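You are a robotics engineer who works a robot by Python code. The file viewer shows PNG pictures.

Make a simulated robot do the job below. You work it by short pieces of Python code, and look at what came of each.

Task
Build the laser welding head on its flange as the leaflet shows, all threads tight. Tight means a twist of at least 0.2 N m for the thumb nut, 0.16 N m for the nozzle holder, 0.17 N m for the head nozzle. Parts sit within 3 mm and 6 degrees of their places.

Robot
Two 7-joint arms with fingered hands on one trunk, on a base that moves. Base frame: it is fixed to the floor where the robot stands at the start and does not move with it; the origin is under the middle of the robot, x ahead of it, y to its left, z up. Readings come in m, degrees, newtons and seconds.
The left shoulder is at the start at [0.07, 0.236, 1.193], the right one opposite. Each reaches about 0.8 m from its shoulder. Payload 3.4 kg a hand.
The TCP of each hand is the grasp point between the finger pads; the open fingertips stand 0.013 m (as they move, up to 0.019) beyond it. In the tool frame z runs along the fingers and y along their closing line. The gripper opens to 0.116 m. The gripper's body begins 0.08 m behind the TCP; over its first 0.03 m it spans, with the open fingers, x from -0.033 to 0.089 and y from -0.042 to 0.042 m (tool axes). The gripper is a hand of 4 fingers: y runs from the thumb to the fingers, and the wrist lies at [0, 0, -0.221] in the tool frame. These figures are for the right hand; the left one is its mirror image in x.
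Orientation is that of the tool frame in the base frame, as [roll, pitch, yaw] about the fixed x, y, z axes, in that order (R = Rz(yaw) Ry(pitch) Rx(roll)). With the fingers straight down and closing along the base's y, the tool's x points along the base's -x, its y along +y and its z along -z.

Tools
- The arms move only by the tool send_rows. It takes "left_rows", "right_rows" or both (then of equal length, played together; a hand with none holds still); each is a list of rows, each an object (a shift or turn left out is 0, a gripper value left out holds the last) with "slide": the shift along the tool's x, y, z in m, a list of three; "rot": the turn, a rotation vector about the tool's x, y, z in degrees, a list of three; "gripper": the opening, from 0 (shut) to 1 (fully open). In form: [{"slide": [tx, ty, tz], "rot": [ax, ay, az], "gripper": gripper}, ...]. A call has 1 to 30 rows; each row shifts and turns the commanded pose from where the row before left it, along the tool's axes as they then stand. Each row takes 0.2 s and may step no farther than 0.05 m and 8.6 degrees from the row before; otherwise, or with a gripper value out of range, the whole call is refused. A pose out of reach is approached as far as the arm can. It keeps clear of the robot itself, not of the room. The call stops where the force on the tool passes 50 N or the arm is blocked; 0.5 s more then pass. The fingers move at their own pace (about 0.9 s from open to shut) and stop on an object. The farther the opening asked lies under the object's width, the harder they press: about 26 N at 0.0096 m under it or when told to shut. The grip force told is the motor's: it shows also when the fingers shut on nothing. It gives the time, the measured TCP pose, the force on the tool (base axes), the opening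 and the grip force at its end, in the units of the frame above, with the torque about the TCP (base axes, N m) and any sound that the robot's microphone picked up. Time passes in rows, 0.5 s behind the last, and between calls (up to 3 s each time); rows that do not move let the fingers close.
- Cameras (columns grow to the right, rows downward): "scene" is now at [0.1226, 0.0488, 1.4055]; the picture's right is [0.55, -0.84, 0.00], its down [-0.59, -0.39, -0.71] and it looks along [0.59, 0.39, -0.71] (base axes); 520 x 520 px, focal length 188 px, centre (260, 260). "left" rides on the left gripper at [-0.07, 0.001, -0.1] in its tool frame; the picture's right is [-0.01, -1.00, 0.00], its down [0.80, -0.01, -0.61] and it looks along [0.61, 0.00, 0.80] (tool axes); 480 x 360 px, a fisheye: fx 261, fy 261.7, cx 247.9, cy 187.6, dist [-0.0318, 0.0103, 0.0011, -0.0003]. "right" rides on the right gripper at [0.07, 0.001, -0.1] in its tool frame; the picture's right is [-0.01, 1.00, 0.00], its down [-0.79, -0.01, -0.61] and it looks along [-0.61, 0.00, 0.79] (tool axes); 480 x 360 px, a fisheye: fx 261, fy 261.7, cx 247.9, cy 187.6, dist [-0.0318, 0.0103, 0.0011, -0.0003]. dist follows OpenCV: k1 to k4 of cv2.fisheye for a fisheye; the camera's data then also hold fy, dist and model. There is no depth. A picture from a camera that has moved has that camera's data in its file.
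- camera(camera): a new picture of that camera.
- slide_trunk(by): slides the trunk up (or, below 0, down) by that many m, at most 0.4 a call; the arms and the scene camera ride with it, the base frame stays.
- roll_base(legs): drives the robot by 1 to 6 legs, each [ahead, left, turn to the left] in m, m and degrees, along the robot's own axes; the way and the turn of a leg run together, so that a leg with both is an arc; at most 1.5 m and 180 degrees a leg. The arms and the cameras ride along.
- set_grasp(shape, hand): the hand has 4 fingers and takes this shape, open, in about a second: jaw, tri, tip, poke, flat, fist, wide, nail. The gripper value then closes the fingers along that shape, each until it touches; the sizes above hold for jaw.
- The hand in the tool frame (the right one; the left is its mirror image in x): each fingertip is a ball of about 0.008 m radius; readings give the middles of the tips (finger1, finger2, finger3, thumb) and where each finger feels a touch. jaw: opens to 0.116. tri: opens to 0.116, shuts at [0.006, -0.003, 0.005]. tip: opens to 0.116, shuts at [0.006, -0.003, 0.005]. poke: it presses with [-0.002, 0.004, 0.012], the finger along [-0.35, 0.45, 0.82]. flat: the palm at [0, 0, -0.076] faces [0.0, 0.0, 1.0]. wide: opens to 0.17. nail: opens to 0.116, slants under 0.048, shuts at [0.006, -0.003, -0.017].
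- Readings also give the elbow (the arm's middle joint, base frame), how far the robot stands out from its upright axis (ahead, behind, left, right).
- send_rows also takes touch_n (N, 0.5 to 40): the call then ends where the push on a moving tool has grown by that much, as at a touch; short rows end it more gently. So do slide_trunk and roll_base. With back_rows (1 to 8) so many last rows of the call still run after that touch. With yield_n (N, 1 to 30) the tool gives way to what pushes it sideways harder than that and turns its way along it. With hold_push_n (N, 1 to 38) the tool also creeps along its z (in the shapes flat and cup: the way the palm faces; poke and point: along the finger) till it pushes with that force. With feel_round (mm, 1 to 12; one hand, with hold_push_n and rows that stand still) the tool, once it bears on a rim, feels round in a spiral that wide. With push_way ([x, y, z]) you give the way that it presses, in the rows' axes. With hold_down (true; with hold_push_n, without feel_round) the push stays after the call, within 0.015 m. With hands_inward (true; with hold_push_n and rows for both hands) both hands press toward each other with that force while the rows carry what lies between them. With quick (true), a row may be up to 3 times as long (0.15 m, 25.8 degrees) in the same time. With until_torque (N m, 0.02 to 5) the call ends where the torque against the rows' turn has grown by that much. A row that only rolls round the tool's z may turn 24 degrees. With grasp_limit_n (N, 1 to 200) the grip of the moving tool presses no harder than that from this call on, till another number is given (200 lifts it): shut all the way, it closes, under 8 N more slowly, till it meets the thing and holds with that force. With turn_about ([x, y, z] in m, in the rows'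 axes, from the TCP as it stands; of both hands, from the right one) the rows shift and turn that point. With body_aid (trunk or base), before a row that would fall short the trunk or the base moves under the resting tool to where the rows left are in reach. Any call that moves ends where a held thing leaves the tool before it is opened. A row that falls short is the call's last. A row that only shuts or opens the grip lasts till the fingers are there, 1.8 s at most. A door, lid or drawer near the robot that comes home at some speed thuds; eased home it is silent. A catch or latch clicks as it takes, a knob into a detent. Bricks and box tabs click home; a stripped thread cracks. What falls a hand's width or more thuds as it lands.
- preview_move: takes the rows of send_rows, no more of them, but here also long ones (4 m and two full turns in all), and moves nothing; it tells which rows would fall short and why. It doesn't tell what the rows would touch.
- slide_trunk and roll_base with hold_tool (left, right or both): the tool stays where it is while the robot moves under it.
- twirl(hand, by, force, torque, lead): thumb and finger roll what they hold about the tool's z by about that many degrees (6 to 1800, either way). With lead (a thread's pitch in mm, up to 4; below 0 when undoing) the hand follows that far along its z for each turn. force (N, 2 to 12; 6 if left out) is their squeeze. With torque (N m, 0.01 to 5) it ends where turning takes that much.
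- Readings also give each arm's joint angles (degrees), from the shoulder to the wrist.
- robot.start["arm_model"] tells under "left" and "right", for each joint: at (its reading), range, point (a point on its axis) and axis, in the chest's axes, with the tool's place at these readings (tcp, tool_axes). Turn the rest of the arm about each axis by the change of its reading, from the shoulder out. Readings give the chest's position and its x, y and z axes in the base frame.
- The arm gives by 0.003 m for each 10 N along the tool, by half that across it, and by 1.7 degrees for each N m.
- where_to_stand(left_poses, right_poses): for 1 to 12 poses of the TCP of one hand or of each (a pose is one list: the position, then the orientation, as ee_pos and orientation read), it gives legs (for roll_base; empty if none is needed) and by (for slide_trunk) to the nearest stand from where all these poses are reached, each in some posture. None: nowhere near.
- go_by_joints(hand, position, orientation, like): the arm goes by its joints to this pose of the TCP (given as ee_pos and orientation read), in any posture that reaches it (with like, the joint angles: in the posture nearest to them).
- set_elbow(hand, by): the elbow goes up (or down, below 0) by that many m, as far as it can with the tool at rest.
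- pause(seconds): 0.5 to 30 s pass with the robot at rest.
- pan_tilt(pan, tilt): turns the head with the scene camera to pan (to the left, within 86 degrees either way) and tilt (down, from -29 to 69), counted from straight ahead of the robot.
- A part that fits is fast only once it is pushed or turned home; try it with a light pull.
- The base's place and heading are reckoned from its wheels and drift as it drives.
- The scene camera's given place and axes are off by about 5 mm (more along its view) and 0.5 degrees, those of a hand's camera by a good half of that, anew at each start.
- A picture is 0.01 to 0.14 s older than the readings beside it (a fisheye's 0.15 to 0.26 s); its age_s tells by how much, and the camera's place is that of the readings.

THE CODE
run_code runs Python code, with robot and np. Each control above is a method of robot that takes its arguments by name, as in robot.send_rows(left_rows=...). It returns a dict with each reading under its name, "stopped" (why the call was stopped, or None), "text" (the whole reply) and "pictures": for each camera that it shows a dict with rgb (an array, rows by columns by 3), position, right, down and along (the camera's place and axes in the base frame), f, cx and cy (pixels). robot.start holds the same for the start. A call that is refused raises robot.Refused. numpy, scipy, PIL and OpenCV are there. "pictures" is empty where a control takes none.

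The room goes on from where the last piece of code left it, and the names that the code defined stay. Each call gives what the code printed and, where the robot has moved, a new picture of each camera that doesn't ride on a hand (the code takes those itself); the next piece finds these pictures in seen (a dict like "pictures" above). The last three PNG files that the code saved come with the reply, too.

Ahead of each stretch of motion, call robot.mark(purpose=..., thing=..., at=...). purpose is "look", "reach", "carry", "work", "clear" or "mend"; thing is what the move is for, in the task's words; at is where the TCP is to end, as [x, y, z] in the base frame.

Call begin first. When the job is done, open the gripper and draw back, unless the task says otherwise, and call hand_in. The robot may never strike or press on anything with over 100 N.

Request:
begin()

```text
The code runs in /workdir/runs/start0.
time: 0.0
left_ee_pos: [0.2991, 0.4344, 1.2112]
left_orientation: [-179.9, -0.1, -180.0]
left_force: [-0.3, -0.7, 1.1]
left_wrist_torque: [0.02, -0.02, 0.02]
left_finger_gap: 0.1158
left_gripper_force: 0.0
left_shape: jaw
left_fingertips: [[-0.0191, 0.0662, 0.0046], [0.0191, 0.0661, 0.0053], [0.019, -0.0662, 0.0043], [-0.019, -0.0661, 0.005]]
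left_joint angles: [36.0, 114.3, -4.4, 108.5, -58.3, 113.3, -73.7]
left_elbow: [0.0265, 0.4878, 1.3011]
right_ee_pos: [0.3414, 0.07, 1.292]
right_orientation: [-179.9, -0.1, -180.0]
right_force: [-0.3, 0.6, 0.6]
right_wrist_torque: [0.0, 0.02, 0.03]
right_finger_gap: 0.1154
right_gripper_force: 0.1
right_shape: jaw
right_fingertips: [[0.0192, 0.0658, 0.0047], [-0.0182, 0.066, 0.0045], [-0.0198, -0.066, 0.0048], [0.0193, -0.0655, 0.0054]]
right_joint angles: [128.9, -2.9, -74.2, 65.5, 123.1, -115.1, -8.4]
right_elbow: [0.2784, -0.194, 1.3696]
trunk travel left (down, up): [-0.7, 0.24]
robot x, y, heading: [-0.0034, 0.0004, 0.1]
stands out: [0.395, 0.263, 0.558, 0.29]
chest position: [0.0025, 0.0026, 1.1925]
chest axes: [[1.0, 0.0, -0.0017], [0.0, 1.0, -0.0018], [0.0017, 0.0018, 1.0]]
head pan, tilt: [33.3, 44.7]
at 0 s; pictures: scene
```

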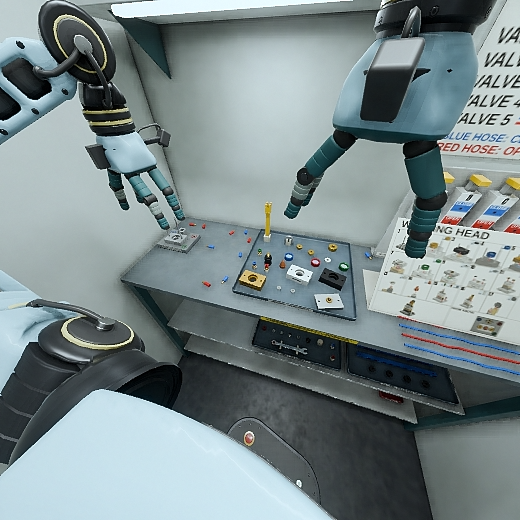

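```python
from PIL import Image
import cv2, json
print(robot.start.keys())
print(robot.start['arm_model'])
def save(p,name,scale=1):
    im=Image.fromarray(p['rgb'])
    if scale!=1: im=im.resize((int(im.width*scale),int(im.height*scale)),Image.LANCZOS)
    im.save(name)
P={}
for c in ['scene','left','right']:
    r=robot.camera(camera=c)
    print(r.keys())
    P[c]=r['pictures'][c]
    print({k:v for k,v in P[c].items() if k!='rgb'})
    save(P[c],c+'.png',2.5)
```

```text
dict_keys(['stopped', 'text', 'time', 'left_ee_pos', 'left_orientation', 'left_force', 'left_wrist_torque', 'left_finger_gap', 'left_gripper_force', 'left_shape', 'left_fingertips', 'left_joint angles', 'left_elbow', 'right_ee_pos', 'right_orientation', 'right_force', 'right_wrist_torque', 'right_finger_gap', 'right_gripper_force', 'right_shape', 'right_fingertips', 'right_joint angles', 'right_elbow', 'trunk travel left (down, up)', 'robot x, y, heading', 'stands out', 'chest position', 'chest axes', 'head pan, tilt', 'pictures', 'arm_model'])
{'left': {'at': [35.98, 114.29, -4.43, 108.48, -58.3, 113.31, -73.66], 'range': [[-66.0, 170.0], [-23.0, 147.0], [-147.0, 147.0], [2.0, 144.0], [-164.0, 164.0], [-115.0, 115.0], [-172.0, 172.0]], 'point': [[0.068, 0.167, 0.0005], [0.068, 0.2339, 0.0006], [0.0481, 0.3086, 0.028], [0.026, 0.4839, 0.1072], [0.1126, 0.4838, 0.1597], [0.2943, 0.4302, 0.2416], [0.2944, 0.4304, 0.1866]], 'axis': [[0.0, -1.0, -0.0018], [0.8082, -0.0011, 0.5889], [0.2422, -0.9109, -0.3341], [0.4727, 0.4115, -0.7792], [-0.8804, 0.2594, -0.3971], [0.2814, 0.9596, 0.0032], [-0.0024, -0.0026, 1.0]], 'slides': [False, False, False, False, False, False, False], 'tcp': [0.2948, 0.4308, 0.0202], 'tool_axes': [[-1.0, 0.0, -0.0024], [0.0, 1.0, 0.0026], [0.0024, 0.0026, -1.0]]}, 'right': {'at':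 [128.88, -2.92, -74.15, 65.47, 123.12, -115.14, -8.4], 'range': [[-66.0, 170.0], [-23.0, 147.0], [-147.0, 147.0], [2.0, 144.0], [-164.0, 164.0], [-115.0, 115.0], [-172.0, 172.0]], 'point': [[0.068, -0.1714, -0.0001], [0.068, -0.2383, -0.0002], [0.1317, -0.2342, 0.0513], [0.2743, -0.1971, 0.1769], [0.3098, -0.1204, 0.2326], [0.3369, 0.0642, 0.3208], [0.337, 0.0644, 0.2658]], 'axis': [[0.0, -1.0, -0.0018], [0.6291, 0.0014, -0.7774], [0.7763, 0.0498, 0.6283], [-0.5943, -0.2741, 0.7561], [0.1313, 0.8944, 0.4275], [0.9893, -0.1461, 0.0019], [0.0023, 0.0027, -1.0]], 'slides': [False, False, False, False, False, False, False], 'tcp': [0.3374, 0.0648, 0.0994], 'tool_axes': [[-1.0, 0.0, -0.0023], [0.0, 1.0, 0.0027], [0.0023, 0.0027, -1.0]]}}
dict_keys(['stopped', 'text', 'taken', 'pictures'])
{'position': array([0.1226, 0.0488, 1.4055]), 'right': array([ 5.491e-01, -8.358e-01,  6.000e-04]), 'down': array([-0.5892, -0.3876, -0.7089]), 'along': array([ 0.5927,  0.3889, -0.7053]), 'f': 188.1, 'cx': 260.0, 'cy': 260.0, 'age_s': 0.103}
dict_keys(['stopped', 'text', 'taken', 'pictures'])
{'position': array([0.3698, 0.436 , 1.3103]), 'right': array([ 0.0084, -1.    ,  0.0012]), 'down': array([-0.7935, -0.0059,  0.6085]), 'along': array([-0.6085, -0.006 , -0.7935]), 'f': 261.0, 'cx': 247.9, 'cy': 187.6, 'fy': 261.7, 'dist': array([-0.0318,  0.0103,  0.0011, -0.0003]), 'model': 'fisheye', 'age_s': 0.183}
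dict_keys(['stopped', 'text', 'taken', 'pictures'])
{'position': array([0.272 , 0.0692, 1.3913]), 'right': array([ 8.9e-03,  1.0e+00, -7.0e-04]), 'down': array([ 0.7954, -0.0067,  0.6061]), 'along': array([ 0.6061, -0.0061, -0.7954]), 'f': 261.0, 'cx': 247.9, 'cy': 187.6, 'fy': 261.7, 'dist': array([-0.0318,  0.0103,  0.0011, -0.0003]), 'model': 'fisheye', 'age_s': 0.178}
at 0 s; pictures: scene.png, left.png, right.png
```

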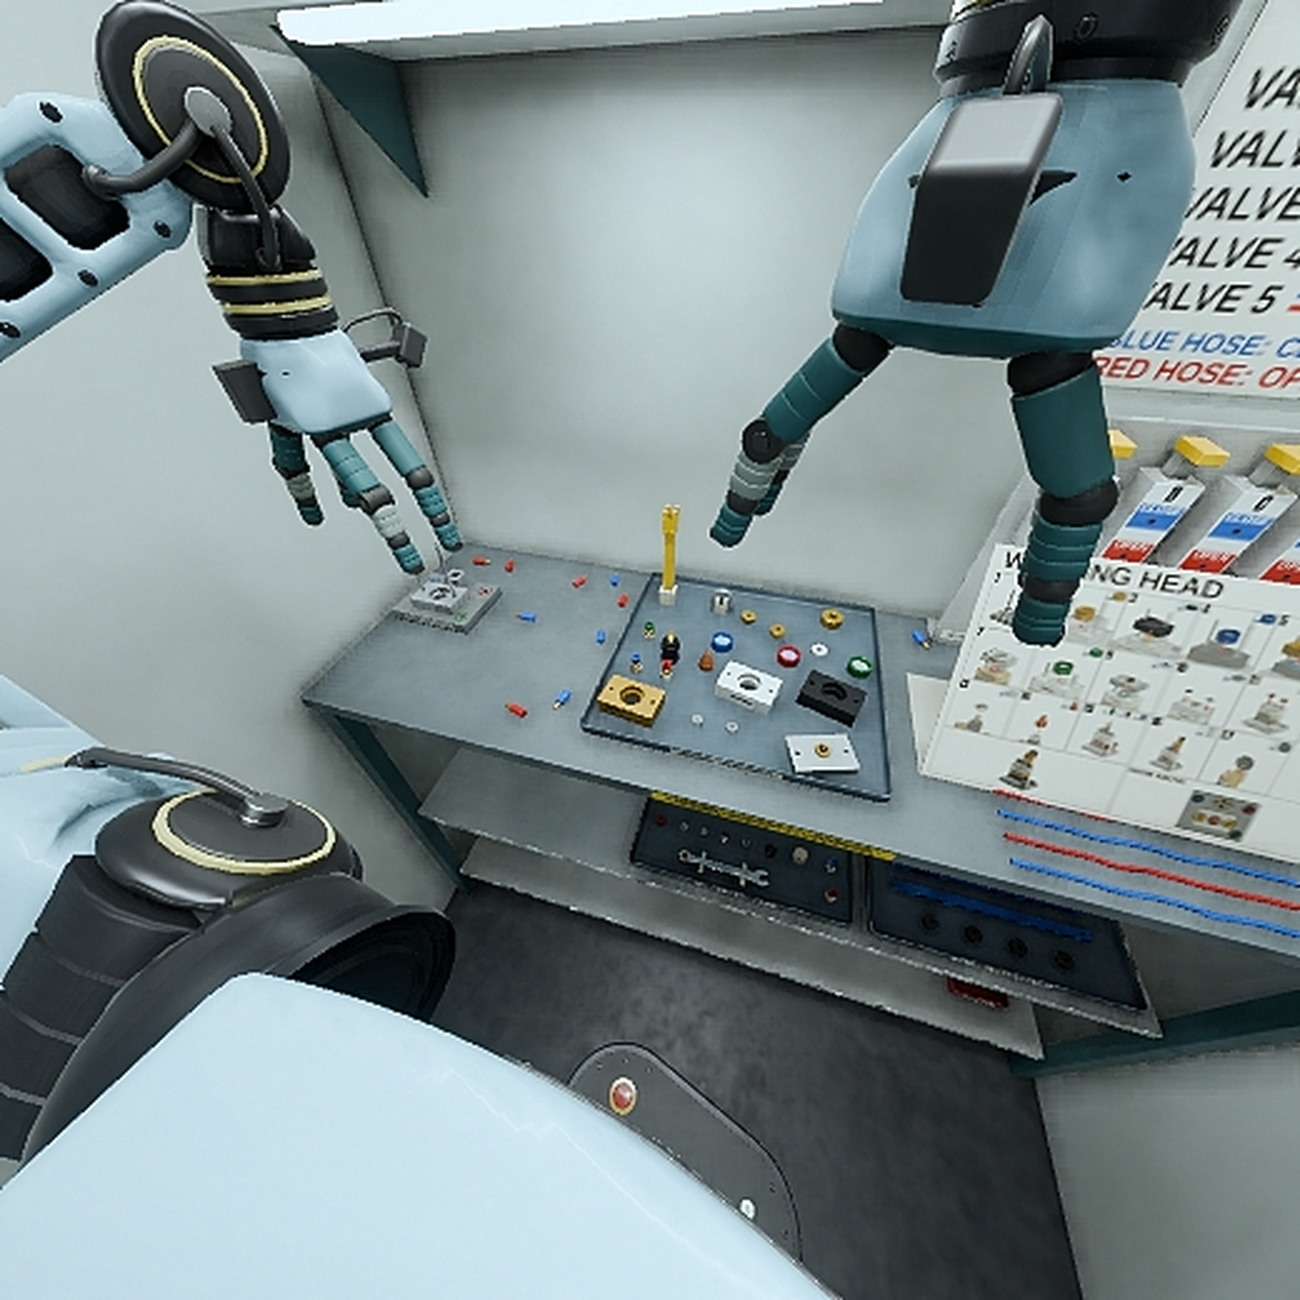

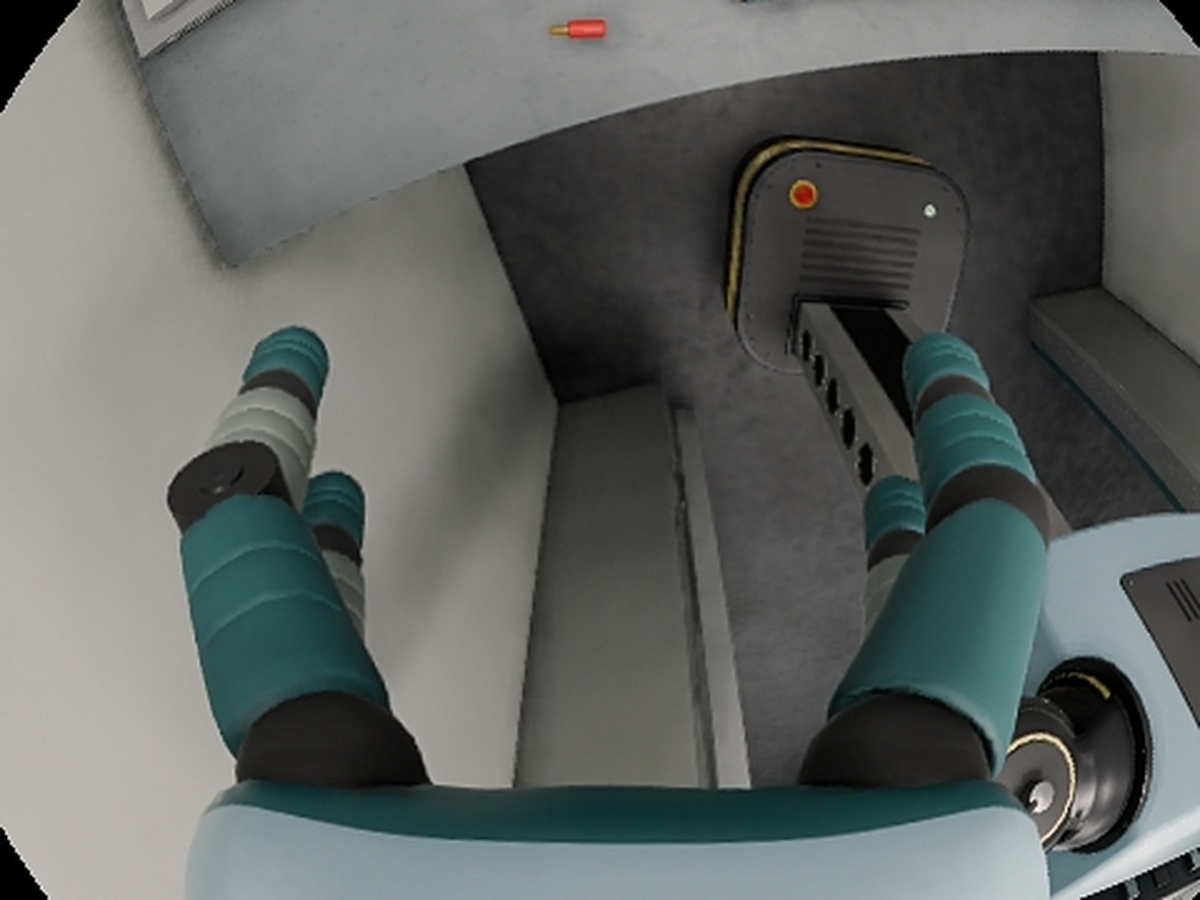

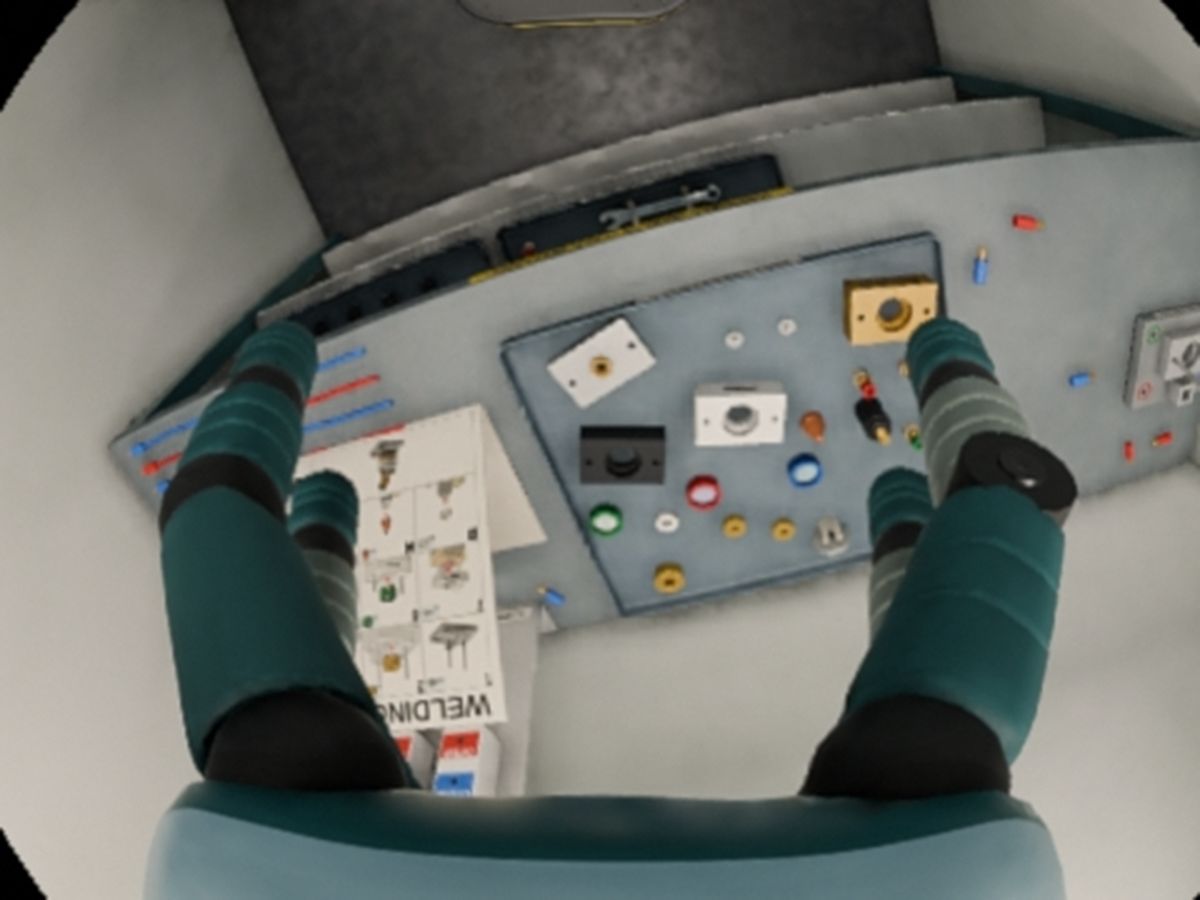

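```python
from scipy.spatial.transform import Rotation as Rot
def ray(p,u,v):
    if p.get('model')=='fisheye':
        K=np.array([[p['f'],0,p['cx']],[0,p['fy'],p['cy']],[0,0,1.]])
        x=(u-p['cx'])/p['f']; y=(v-p['cy'])/p['fy']
        thd=np.hypot(x,y); th=thd; k=p['dist']
        for i in range(20):
            th=thd/(1+k[0]*th**2+k[1]*th**4+k[2]*th**6+k[3]*th**8)
        s=np.sin(th)/max(thd,1e-9)
        d=np.array([x*s,y*s,np.cos(th)])
    else:
        d=np.array([(u-p['cx'])/p['f'],(v-p['cy'])/p['f'],1.])
    w=d[0]*np.array(p['right'])+d[1]*np.array(p['down'])+d[2]*np.array(p['along'])
    return np.array(p['position']),w/np.linalg.norm(w)
def proj(p,X):
    X=np.asarray(X,float); d=X-np.array(p['position'])
    x=d@np.array(p['right']); y=d@np.array(p['down']); z=d@np.array(p['along'])
    if p.get('model')=='fisheye':
        r=np.hypot(x,y); th=np.arctan2(r,z); k=p['dist']
        thd=th*(1+k[0]*th**2+k[1]*th**4+k[2]*th**6+k[3]*th**8)
        s=thd/np.maximum(r,1e-12)
        return np.stack([p['cx']+p['f']*x*s,p['cy']+p['fy']*y*s],-1)
    return np.stack([p['cx']+p['f']*x/z,p['cy']+p['f']*y/z],-1)
def onz(p,u,v,z):
    o,d=ray(p,u,v); return o+d*(z-o[2])/d[2]
def tri(obs):
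    A=np.zeros((3,3)); b=np.zeros(3)
    for p,u,v in obs:
        o,d=ray(p,u,v); M=np.eye(3)-np.outer(d,d); A+=M; b+=M@o
    X=np.linalg.solve(A,b)
    return X,[np.round(proj(p,X)-[u,v],1).tolist() for p,u,v in obs]
def avg(cam,n=6):
    ims=[];
    for i in range(n):
        p=robot.camera(camera=cam)['pictures'][cam]; ims.append(p['rgb'].astype(float))
    p=dict(p); p['rgb']=np.clip(np.mean(ims,0),0,255).round().astype(np.uint8); p['sd']=np.std(ims,0).mean()
    return p
def crop(p,box,name,scale=6):
    im=Image.fromarray(p['rgb']).crop(box); im=im.resize((im.width*scale,im.height*scale),Image.BICUBIC); im.save(name)
S0=avg('scene'); R0=avg('right'); print(S0['sd'],R0['sd'])
crop(S0,(350,200,520,360),'a.png',8)
crop(S0,(140,190,370,330),'b.png',6)
for nm,s,r in [('gold',(632,695),(893,313)),('white',(748,683),(740,417)),('plate',(822,750),(601,366)),('green',(860,665),(605,520)),('washer',(698,719),(787,326)),('red',(517,710),(1026,222)),('flange',(443,592),(1187,353)),('lefttl',(1000,545),(505,720)),('leafbl',(920,773),(482,405))]:
    print(nm,tri([(S0,s[0]/2.5-.5,s[1]/2.5-.5),(R0,r[0]/2.5-.5,r[1]/2.5-.5)]))
```

```text
0.6804576604118094 3.9237516136471657
gold (array([0.50911368, 0.33768331, 0.82678648]), [[0.3, 0.2], [0.5, 0.1]])
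white (array([0.63090552, 0.19125997, 0.83093155]), [[0.7, 0.3], [1.1, -0.1]])
plate (array([0.56774944, 0.04919125, 0.837582  ]), [[0.7, 0.2], [0.9, -0.2]])
green (array([0.75465324, 0.05021064, 0.84707286]), [[1.0, 0.1], [1.3, -0.4]])
washer (array([0.53477344, 0.23117979, 0.81376061]), [[0.2, 0.1], [0.3, 0.0]])
red (array([0.40226585, 0.49595732, 0.79271014]), [[-0.0, -0.0], [-0.1, -0.0]])
flange (array([0.51388657, 0.7937589 , 0.83539217]), [[0.2, 0.3], [0.4, 0.2]])
lefttl (array([ 0.76597376, -0.03463909,  1.09817208]), [[1.1, -0.4], [0.9, -0.7]])
leafbl (array([ 0.61963288, -0.07739913,  0.82077265]), [[0.6, 0.1], [0.6, -0.2]])
at 0 s; pictures: a.png, b.png
```

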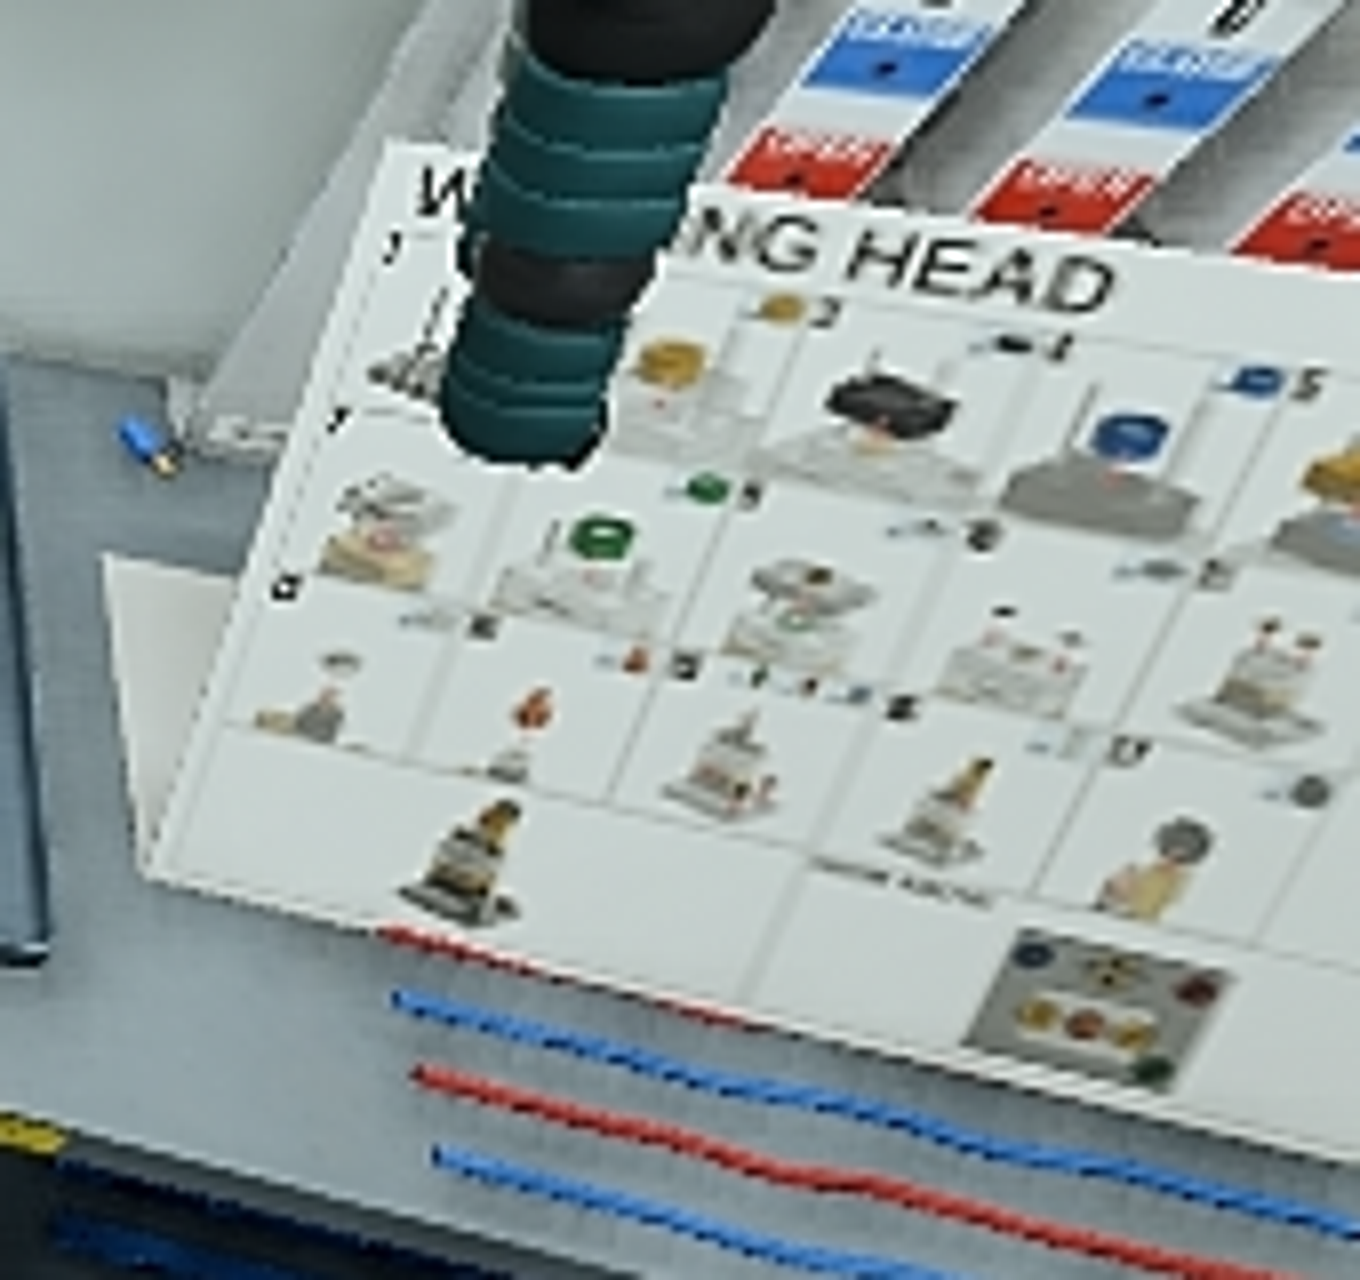

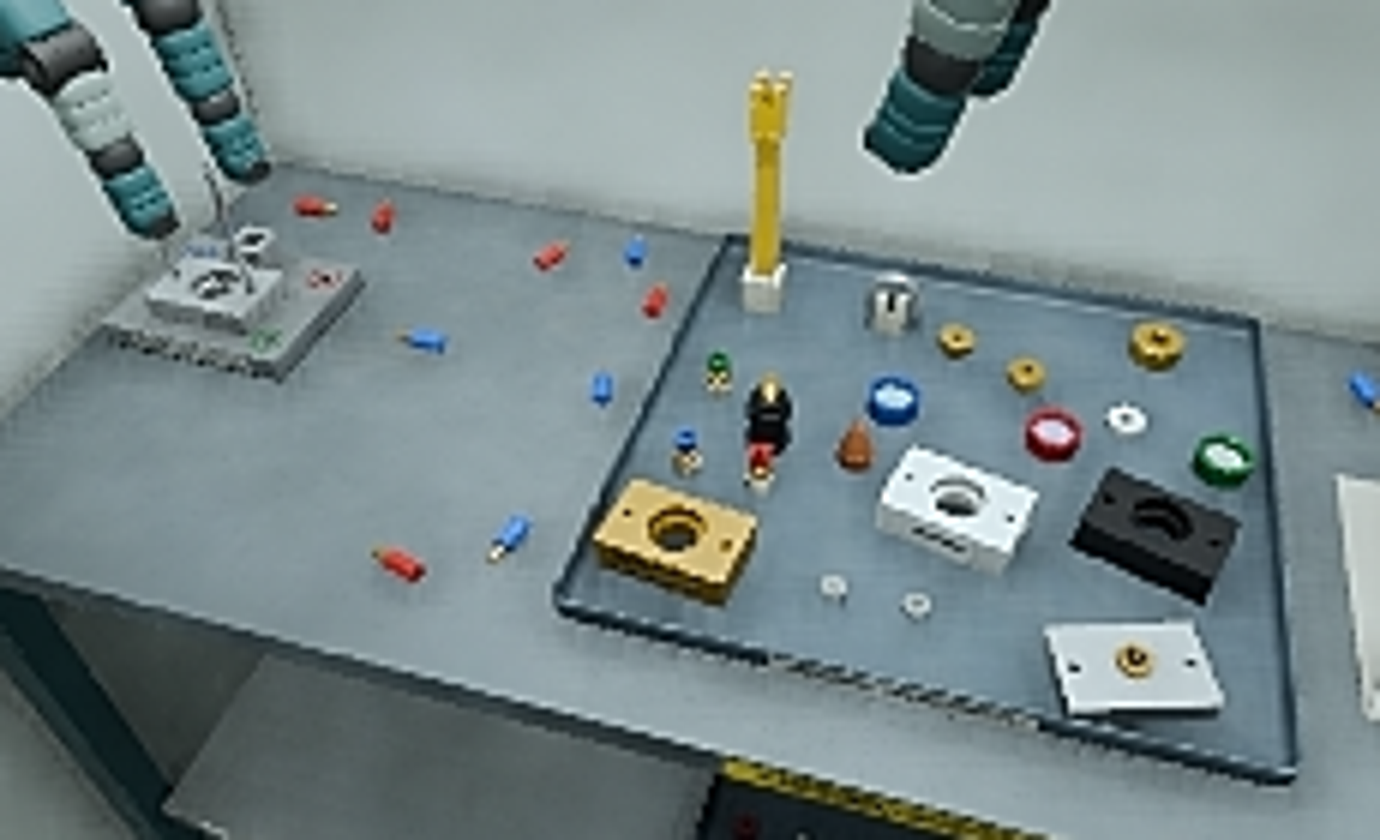

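```python
def s25(p,u,v,z): return np.round(onz(p,u/2.5-.5,v/2.5-.5,z),3)
for nm,uv,z in [('benchFL',(302,697),.8),('benchF',(893,855),.8),('benchFR',(1300,965),.8),('benchBL',(460,540),.8),('benchB',(940,622),.8),('trayFL',(582,730),.81),('trayFR',(890,798),.81),('trayBL',(655,574),.81),('trayBR',(874,607),.81),('floorL',(455,890),0),('floorR',(1035,1075),0),('floorR2',(1082,1300),0)]:
    print(nm,s25(S0,*uv,z))
L0=P['left']
for nm,uv,z in [('benchFL',(232,267),.8),('floor1',(466,162),0),('floor2',(557,402),0),('floor3',(1100,55),0),('floor4',(1103,286),0),('b',(660,385),0)]:
    print(nm,s25(L0,*uv,z))
for nm,uv,z in [('benchFR',(110,440),.8),('floorR',(325,235),0),('floorR2',(225,0),0),('fl',(940,70),0)]:
    print(nm,s25(R0,*uv,z))
robot.mark(purpose='look',thing='leaflet',at=[0.3414,0.07,1.292])
r=robot.pan_tilt(pan=-20,tilt=35)
S1=avg('scene'); save(S1,'a.png',2.5)
```

```text
benchFL [0.222 0.808 0.8  ]
benchF [ 0.493 -0.076  0.8  ]
benchFR [ 0.615 -0.477  0.8  ]
benchBL [0.695 0.973 0.8  ]
benchB [ 1.008 -0.043  0.8  ]
trayFL [0.421 0.372 0.81 ]
trayFR [ 0.565 -0.052  0.81 ]
trayBL [0.824 0.5   0.81 ]
trayBR [0.97  0.076 0.81 ]
floorL [0.208 0.762 0.   ]
floorR [ 0.656 -0.623  0.   ]
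floorR2 [ 0.359 -0.712  0.   ]
benchFL [0.211 0.793 0.8  ]
floor1 [0.142 0.744 0.   ]
floor2 [-0.434  0.579  0.   ]
floor3 [ 0.551 -0.645  0.   ]
floor4 [-0.026 -0.817  0.   ]
b [-0.386  0.338  0.   ]
benchFR [ 0.663 -0.662  0.8  ]
floorR [ 0.638 -0.626 -0.   ]
floorR2 [ 0.014 -0.81   0.   ]
fl [0.248 0.761 0.   ]
at 2 s; pictures: scene, a.png
```

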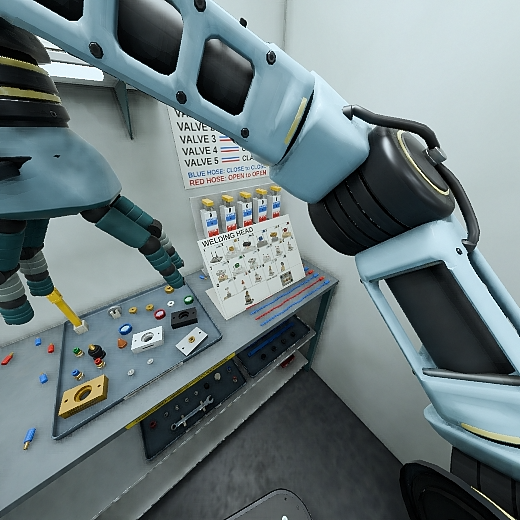

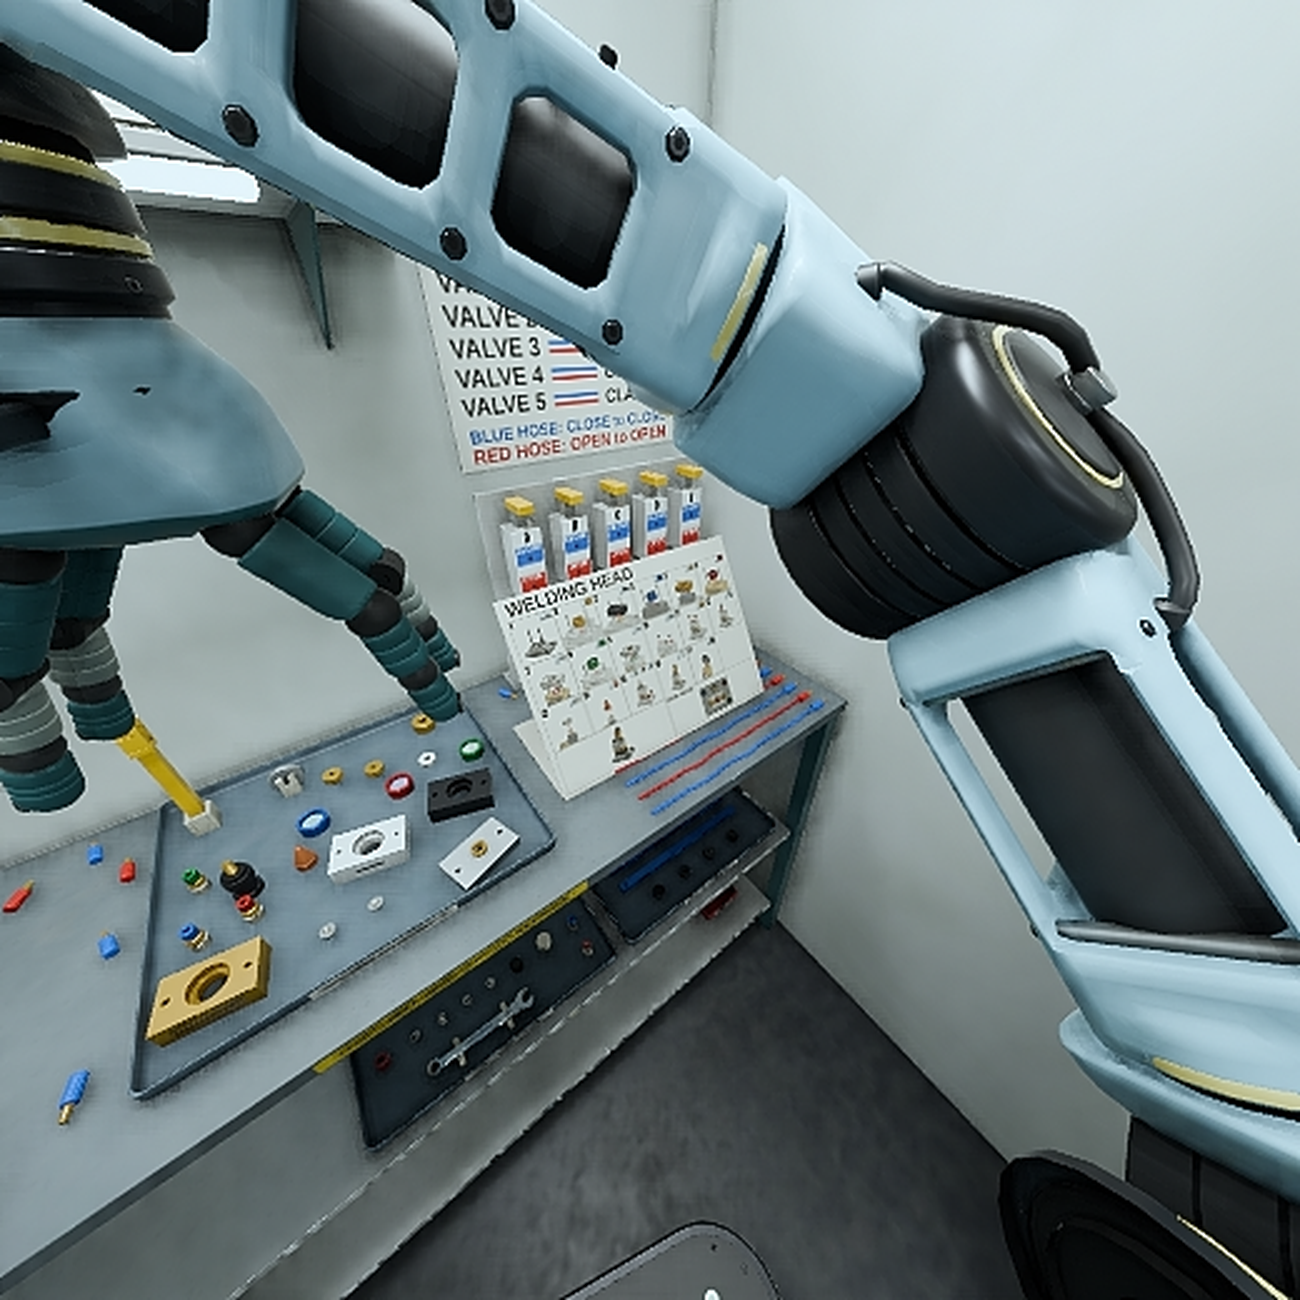

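```python
print({k:v for k,v in S1.items() if k!='rgb'})
q=lambda p,u,v:(p,u/2.5-.5,v/2.5-.5)
print('TL',tri([q(S1,493,602),q(R0,505,720),q(S0,997,545)]))
print('BL',tri([q(S1,567,799),q(R0,482,405),q(S0,920,773)]))
TL,_=tri([q(S1,493,602),q(R0,505,720),q(S0,997,545)])
BL,_=tri([q(S1,567,799),q(R0,482,405),q(S0,920,773)])
print('TR',s25(S1,721,535,TL[2]),'BR',s25(S1,764,690,BL[2]))
crop(S1,(190,205,320,325),'a.png',10)
```

```text
{'position': array([ 0.1379, -0.0285,  1.4203]), 'right': array([-0.3421, -0.9397,  0.0023]), 'down': array([-0.5413,  0.1951, -0.8179]), 'along': array([ 0.7681, -0.2811, -0.5754]), 'f': 188.1, 'cx': 260.0, 'cy': 260.0, 'age_s': 0.125, 'sd': np.float64(0.6784504188188816)}
TL (array([ 0.70482131, -0.02200591,  1.12838174]), [[0.5, -1.2], [1.2, -3.4], [0.6, -1.2]])
BL (array([ 0.59848531, -0.06874465,  0.84602837]), [[1.0, -1.6], [1.2, -2.2], [-0.4, -0.5]])
TR [ 0.804 -0.395  1.128] BR [ 0.711 -0.467  0.846]
at 2 s; pictures: a.png
```

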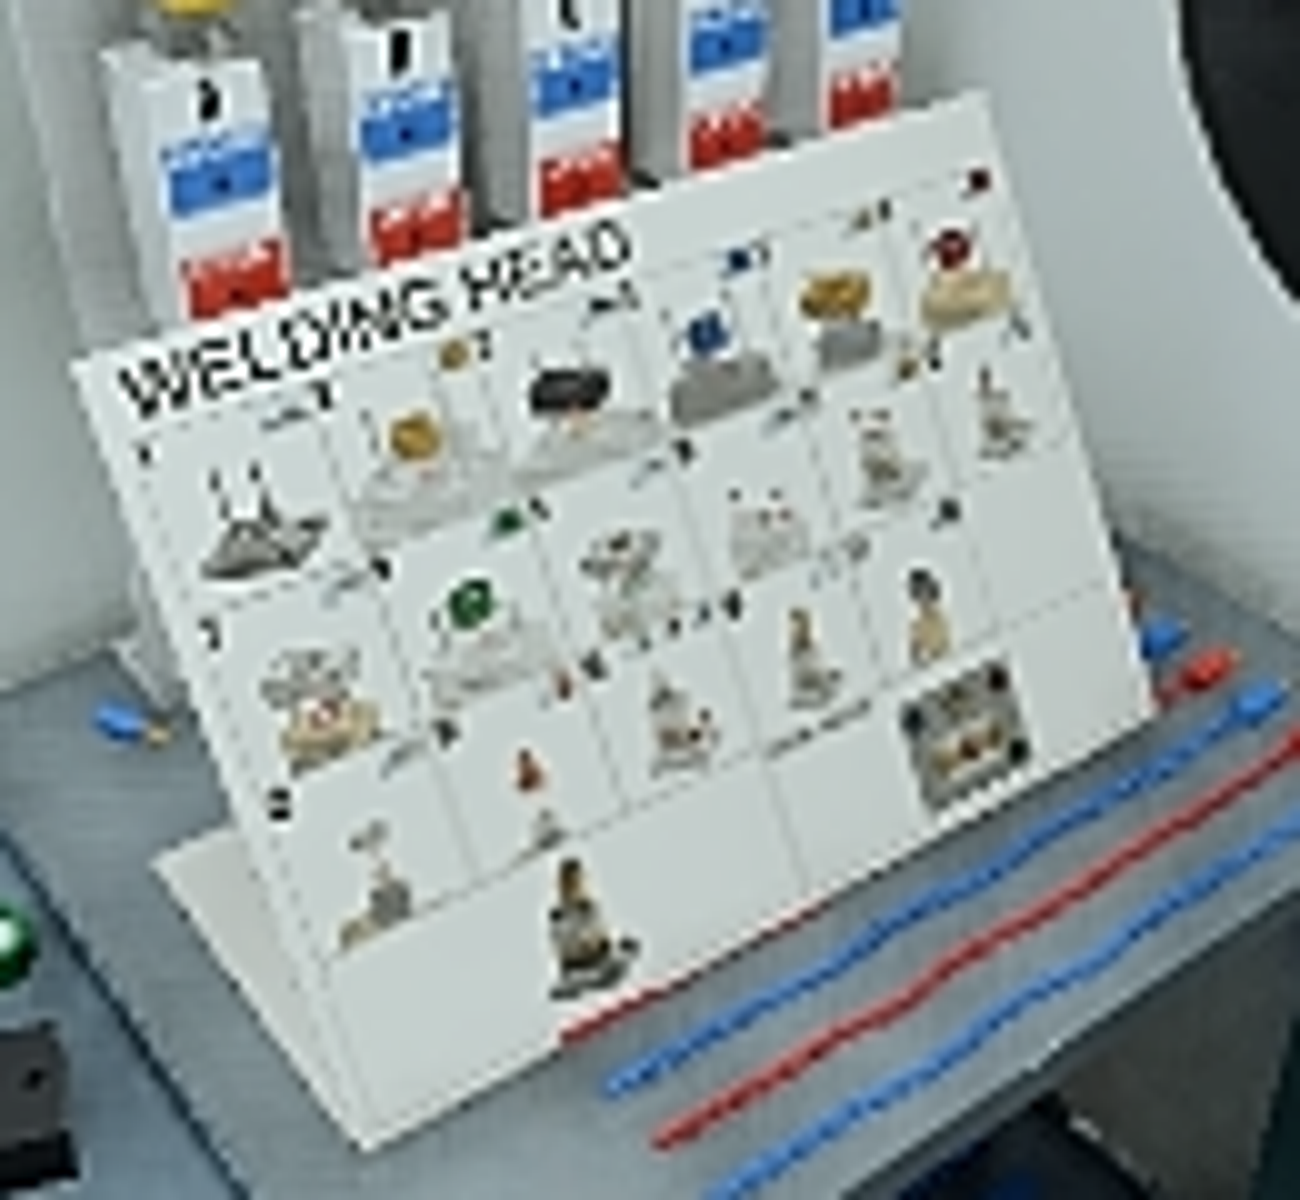

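```python
ST=dict(r)
def upd(r):
    global ST
    if 'left_ee_pos' in r: ST=dict(r)
    return r
def Rm(o): return Rot.from_euler('xyz',o,degrees=True).as_matrix()
def eul(R): return Rot.from_matrix(R).as_euler('xyz',degrees=True)
def pose(h): return np.array(ST[h+'_ee_pos']),Rm(ST[h+'_orientation'])
def Rz(a): return Rot.from_euler('z',a,degrees=True).as_matrix()
def Ry(a): return Rot.from_euler('y',a,degrees=True).as_matrix()
def Rx(a): return Rot.from_euler('x',a,degrees=True).as_matrix()
D0=np.diag([-1.,1,-1])
def down(yaw=0,tilt=0,roll=0):
    # yaw: heading of -tool x ; tilt: fingers lean toward the heading
    return Rz(yaw)@Ry(-tilt)@Rx(roll)@D0
def rows_from(poses,p0,R0,grips=None):
    rows=[];p=p0;R=R0
    for i,(pn,Rn) in enumerate(poses):
        row={'slide':(R.T@(pn-p)).tolist(),'rot':np.degrees(Rot.from_matrix(R.T@Rn).as_rotvec()).tolist()}
        if grips is not None and grips[i] is not None: row['gripper']=float(grips[i])
        rows.append(row);p=pn;R=Rn
    return rows
def plan(p0,R0,wps,step=0.035,ang=7.5,blend=0.03,ease=True,n=None):
    # wps: list of (pos,R); smooth path through them
    from scipy.ndimage import gaussian_filter1d
    Ps=[np.array(p0,float)];Rs=[R0]
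    for pw,Rw in wps:
        pw=np.array(pw,float); pa=Ps[-1];Ra=Rs[-1]
        if Rw is None: Rw=Ra
        rv=Rot.from_matrix(Ra.T@Rw).as_rotvec()
        c=max(np.linalg.norm(pw-pa)/step,np.degrees(np.linalg.norm(rv))/ang)
        m=max(2,int(np.ceil(c*20)))
        for k in range(1,m+1):
            Ps.append(pa+(pw-pa)*k/m);Rs.append(Ra@Rot.from_rotvec(rv*k/m).as_matrix())
    Ps=np.array(Ps);M=len(Ps)
    if len(wps)>1 and blend>0:
        sg=blend/step*20/2; k=min(M-1,int(4*sg)+1)
        ext=np.vstack([2*Ps[0]-Ps[k:0:-1],Ps,2*Ps[-1]-Ps[-2:-k-2:-1]])
        Ps=gaussian_filter1d(ext,sg,axis=0,mode='nearest')[k:k+M]; Ps[-1]=wps[-1][0]
    c=(M-1)/20
    if n is None: n=max(1,int(np.ceil(c+(1.5 if ease and c>1.0 else 0))))
    w=np.ones(n)
    if ease and n>=4: w[0]=0.5;w[-1]=0.35;w[-2]=0.75
    elif ease and n==3: w[:]=[.8,1,.5]
    s=np.cumsum(w)/w.sum()*(M-1)
    out=[]
    for x in s:
        i=min(int(x),M-2);f=x-i
        rv=Rot.from_matrix(Rs[i].T@Rs[i+1]).as_rotvec()
        out.append((Ps[i]*(1-f)+Ps[i+1]*f,Rs[i]@Rot.from_rotvec(rv*f).as_matrix()))
    return out
def mk(h,wps,grip=None,grip_at=0,**kw):
    p0,R0=pose(h); ps=plan(p0,R0,wps,**kw)
    g=[None]*len(ps)
    if grip is not None: g[min(grip_at,len(ps)-1)]=grip
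    return rows_from(ps,p0,R0,g)
def brief(r,h):
    print(f"t={r['time']} stop={r['stopped']} pos={r[h+'_ee_pos']} ori={r[h+'_orientation']} F={r[h+'_force']} T={r[h+'_wrist_torque']} gap={r[h+'_finger_gap']} gf={r[h+'_gripper_force']} J={r[h+'_joint angles']} elb={r[h+'_elbow']}")
    known=set(robot.start.keys())
    for k in r:
        if k not in known: print('  ',k,':',r[k])
def send(h,rows,quiet=False,**kw):
    for i in range(0,len(rows),30):
        r=upd(robot.send_rows(**{h+'_rows':rows[i:i+30]},**kw))
        if r['stopped']: break
    if not quiet: brief(r,h)
    return r
def prev(h,rows):
    print(robot.preview_move(**{h+'_rows':rows[:30]})['text'])
U=np.array([np.cos(np.radians(16.7)),np.sin(np.radians(16.7)),0]);V=np.array([-U[1],U[0],0]);Z=np.array([0,0,1.])
Rl=down(16.7,35)
nrm=-U*np.cos(np.radians(30))+Z*.5
cam=np.array([0.76,-0.27,0.96])+0.28*nrm
tcp=cam-Rl@np.array([0.07,0,-0.1]);print(tcp,eul(Rl))
rows=mk('right',[(tcp,Rl)]);print(len(rows));prev('right',rows)
```

```text
[ 0.63760099 -0.30672146  1.05823515] [-180.    35.  -163.3]
17
every row is in reach
right fingertips at the last pose, as now bent (base frame): [[0.606, -0.248, 1.042], [0.636, -0.239, 1.064], [0.674, -0.366, 1.064], [0.644, -0.375, 1.042]]
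at 2 s; pictures: scene
```

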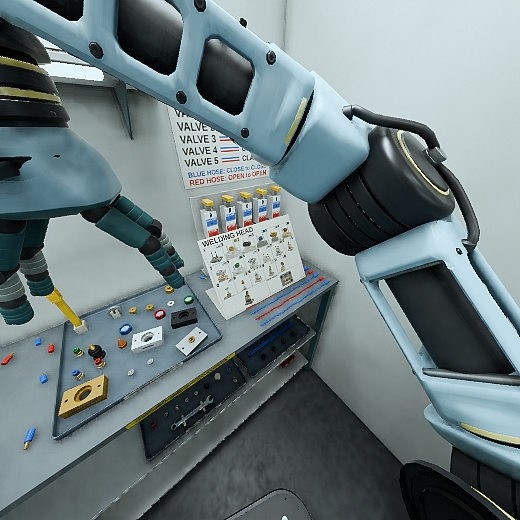

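```python
robot.mark(purpose='look',thing='leaflet',at=tcp.round(3).tolist())
r=send('right',rows)
R1=avg('right',12); save(R1,'a.png',3)
```

```text
t=6.2 stop=None pos=[0.6377, -0.3068, 1.0575] ori=[-180.0, 34.9, -163.2] F=[-0.1, 0.6, -0.3] T=[-0.02, -0.03, 0.01] gap=0.1154 gf=0.1 J=[97.9, 59.6, -92.5, 86.9, 86.7, -60.3, -77.8] elb=[0.2337, -0.4558, 1.2128]
   right joints allow a turn about the tool's z of : [250.0, -90.0]
at 6 s; pictures: scene, a.png
```

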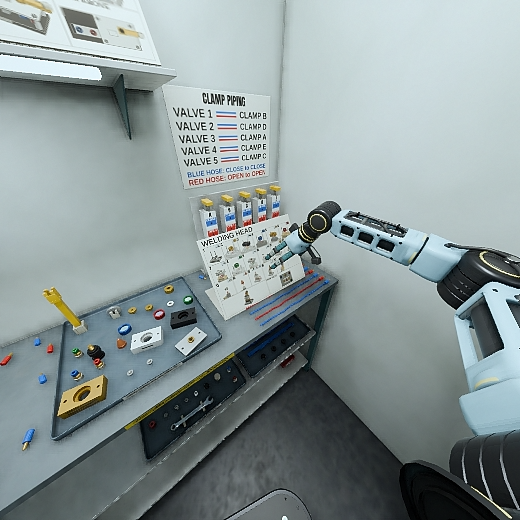

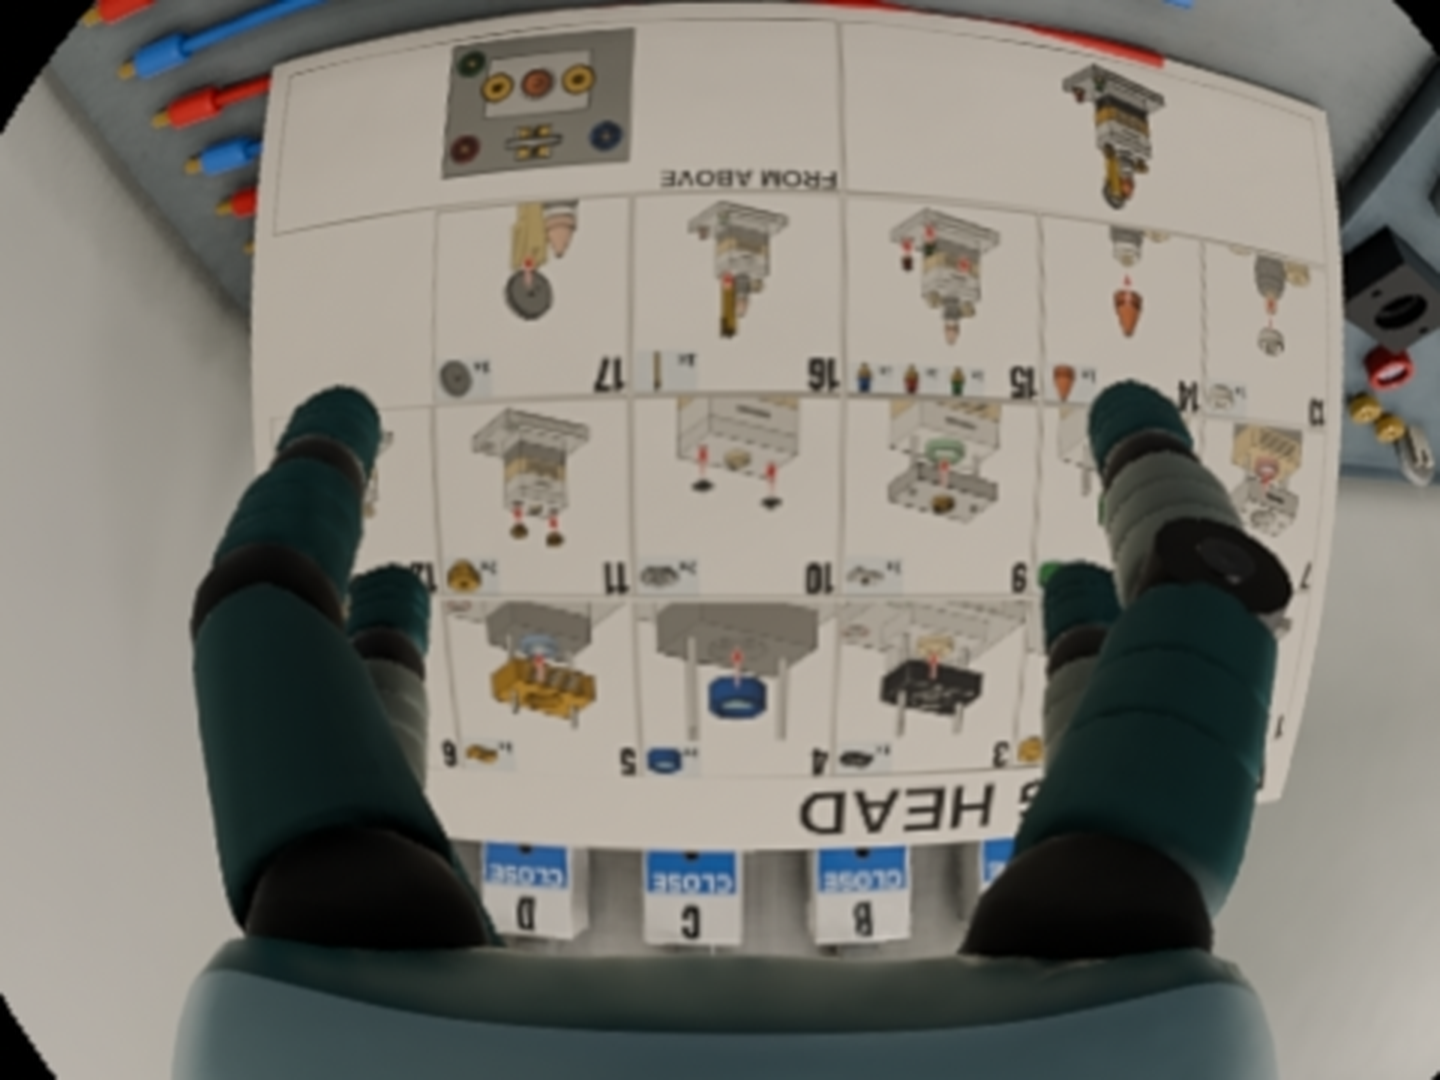

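```python
q3=lambda p,u,v:(p,(u+.5)/3-.5,(v+.5)/3-.5)
TL,e=tri([q(S1,493,602),q(R0,505,720),q3(R1,1281,799)]);print(TL,e)
BL,e=tri([q(S1,567,799),q(R0,482,405),q3(R1,1327,110)]);print(BL,e)
BR,e=tri([q(S1,764,690),q3(R1,273,67)]);print(BR,e)
def avgf(cam,n=24):
    ims=[]
    for i in range(n):
        p=robot.camera(camera=cam)['pictures'][cam]; ims.append(p['rgb'].astype(np.float32))
    p=dict(p); p['f32']=np.mean(ims,0); p['rgb']=np.clip(p['f32'],0,255).round().astype(np.uint8)
    return p
R1=avgf('right',40)
def deconv(im,sig=1.0,k=0.004):
    H,W=im.shape[:2]; pad=16
    a=np.pad(im.astype(np.float32),((pad,pad),(pad,pad),(0,0)),mode='reflect')
    fy=np.fft.fftfreq(a.shape[0])[:,None];fx=np.fft.fftfreq(a.shape[1])[None]
    G=np.exp(-2*np.pi**2*sig**2*(fx**2+fy**2)); Wn=G/(G*G+k)*(1+k)
    out=np.real(np.fft.ifft2(np.fft.fft2(a,axes=(0,1))*Wn[...,None],axes=(0,1)))
    return out[pad:-pad,pad:-pad].astype(np.float32)
def rect(p,O,ex,ey,w,h,res,img=None):
    xs=np.arange(0,w,res);ys=np.arange(0,h,res)
    X=O[None,None]+xs[None,:,None]*ex+ys[:,None,None]*ey
    uv=proj(p,X).astype(np.float32)
    im=p['rgb'].astype(np.float32) if img is None else img
    return np.clip(cv2.remap(im,uv[...,0],uv[...,1],cv2.INTER_CUBIC),0,255).astype(np.uint8)
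ex=(BR-BL);Wd=np.linalg.norm(ex);ex/=Wd;ey=BL-TL;ey-=ex*(ey@ex);Hd=np.linalg.norm(ey);ey/=Hd;print(Wd,Hd,ex,ey)
d=deconv(R1['f32'],0.9,0.01)*1.25
im=rect(R1,TL,ex,ey,Wd,Hd,0.0002,d)
Image.fromarray(im[:im.shape[0]*6//10,im.shape[1]//4:im.shape[1]*9//10]).save('a.png')
Image.fromarray(im[im.shape[0]//2:,:im.shape[1]*55//100]).save('b.png')
Image.fromarray(im[im.shape[0]//2:,im.shape[1]*45//100:]).save('c.png')
```

```text
[ 0.73960622 -0.02609191  1.11329692] [[1.8, -2.2], [2.4, -0.9], [2.1, -2.7]]
[ 0.59601063 -0.06632536  0.85365456] [[0.2, -2.2], [1.4, -1.5], [0.3, -2.9]]
[ 0.75231494 -0.49802568  0.80522831] [[-0.0, -0.0], [-0.0, -0.0]]
0.4616722893570282 0.29897964779105385 [ 0.33856117 -0.93507955 -0.10489313] [-0.49867581 -0.08377657 -0.8627305 ]
at 6 s; pictures: a.png, b.png, c.png
```

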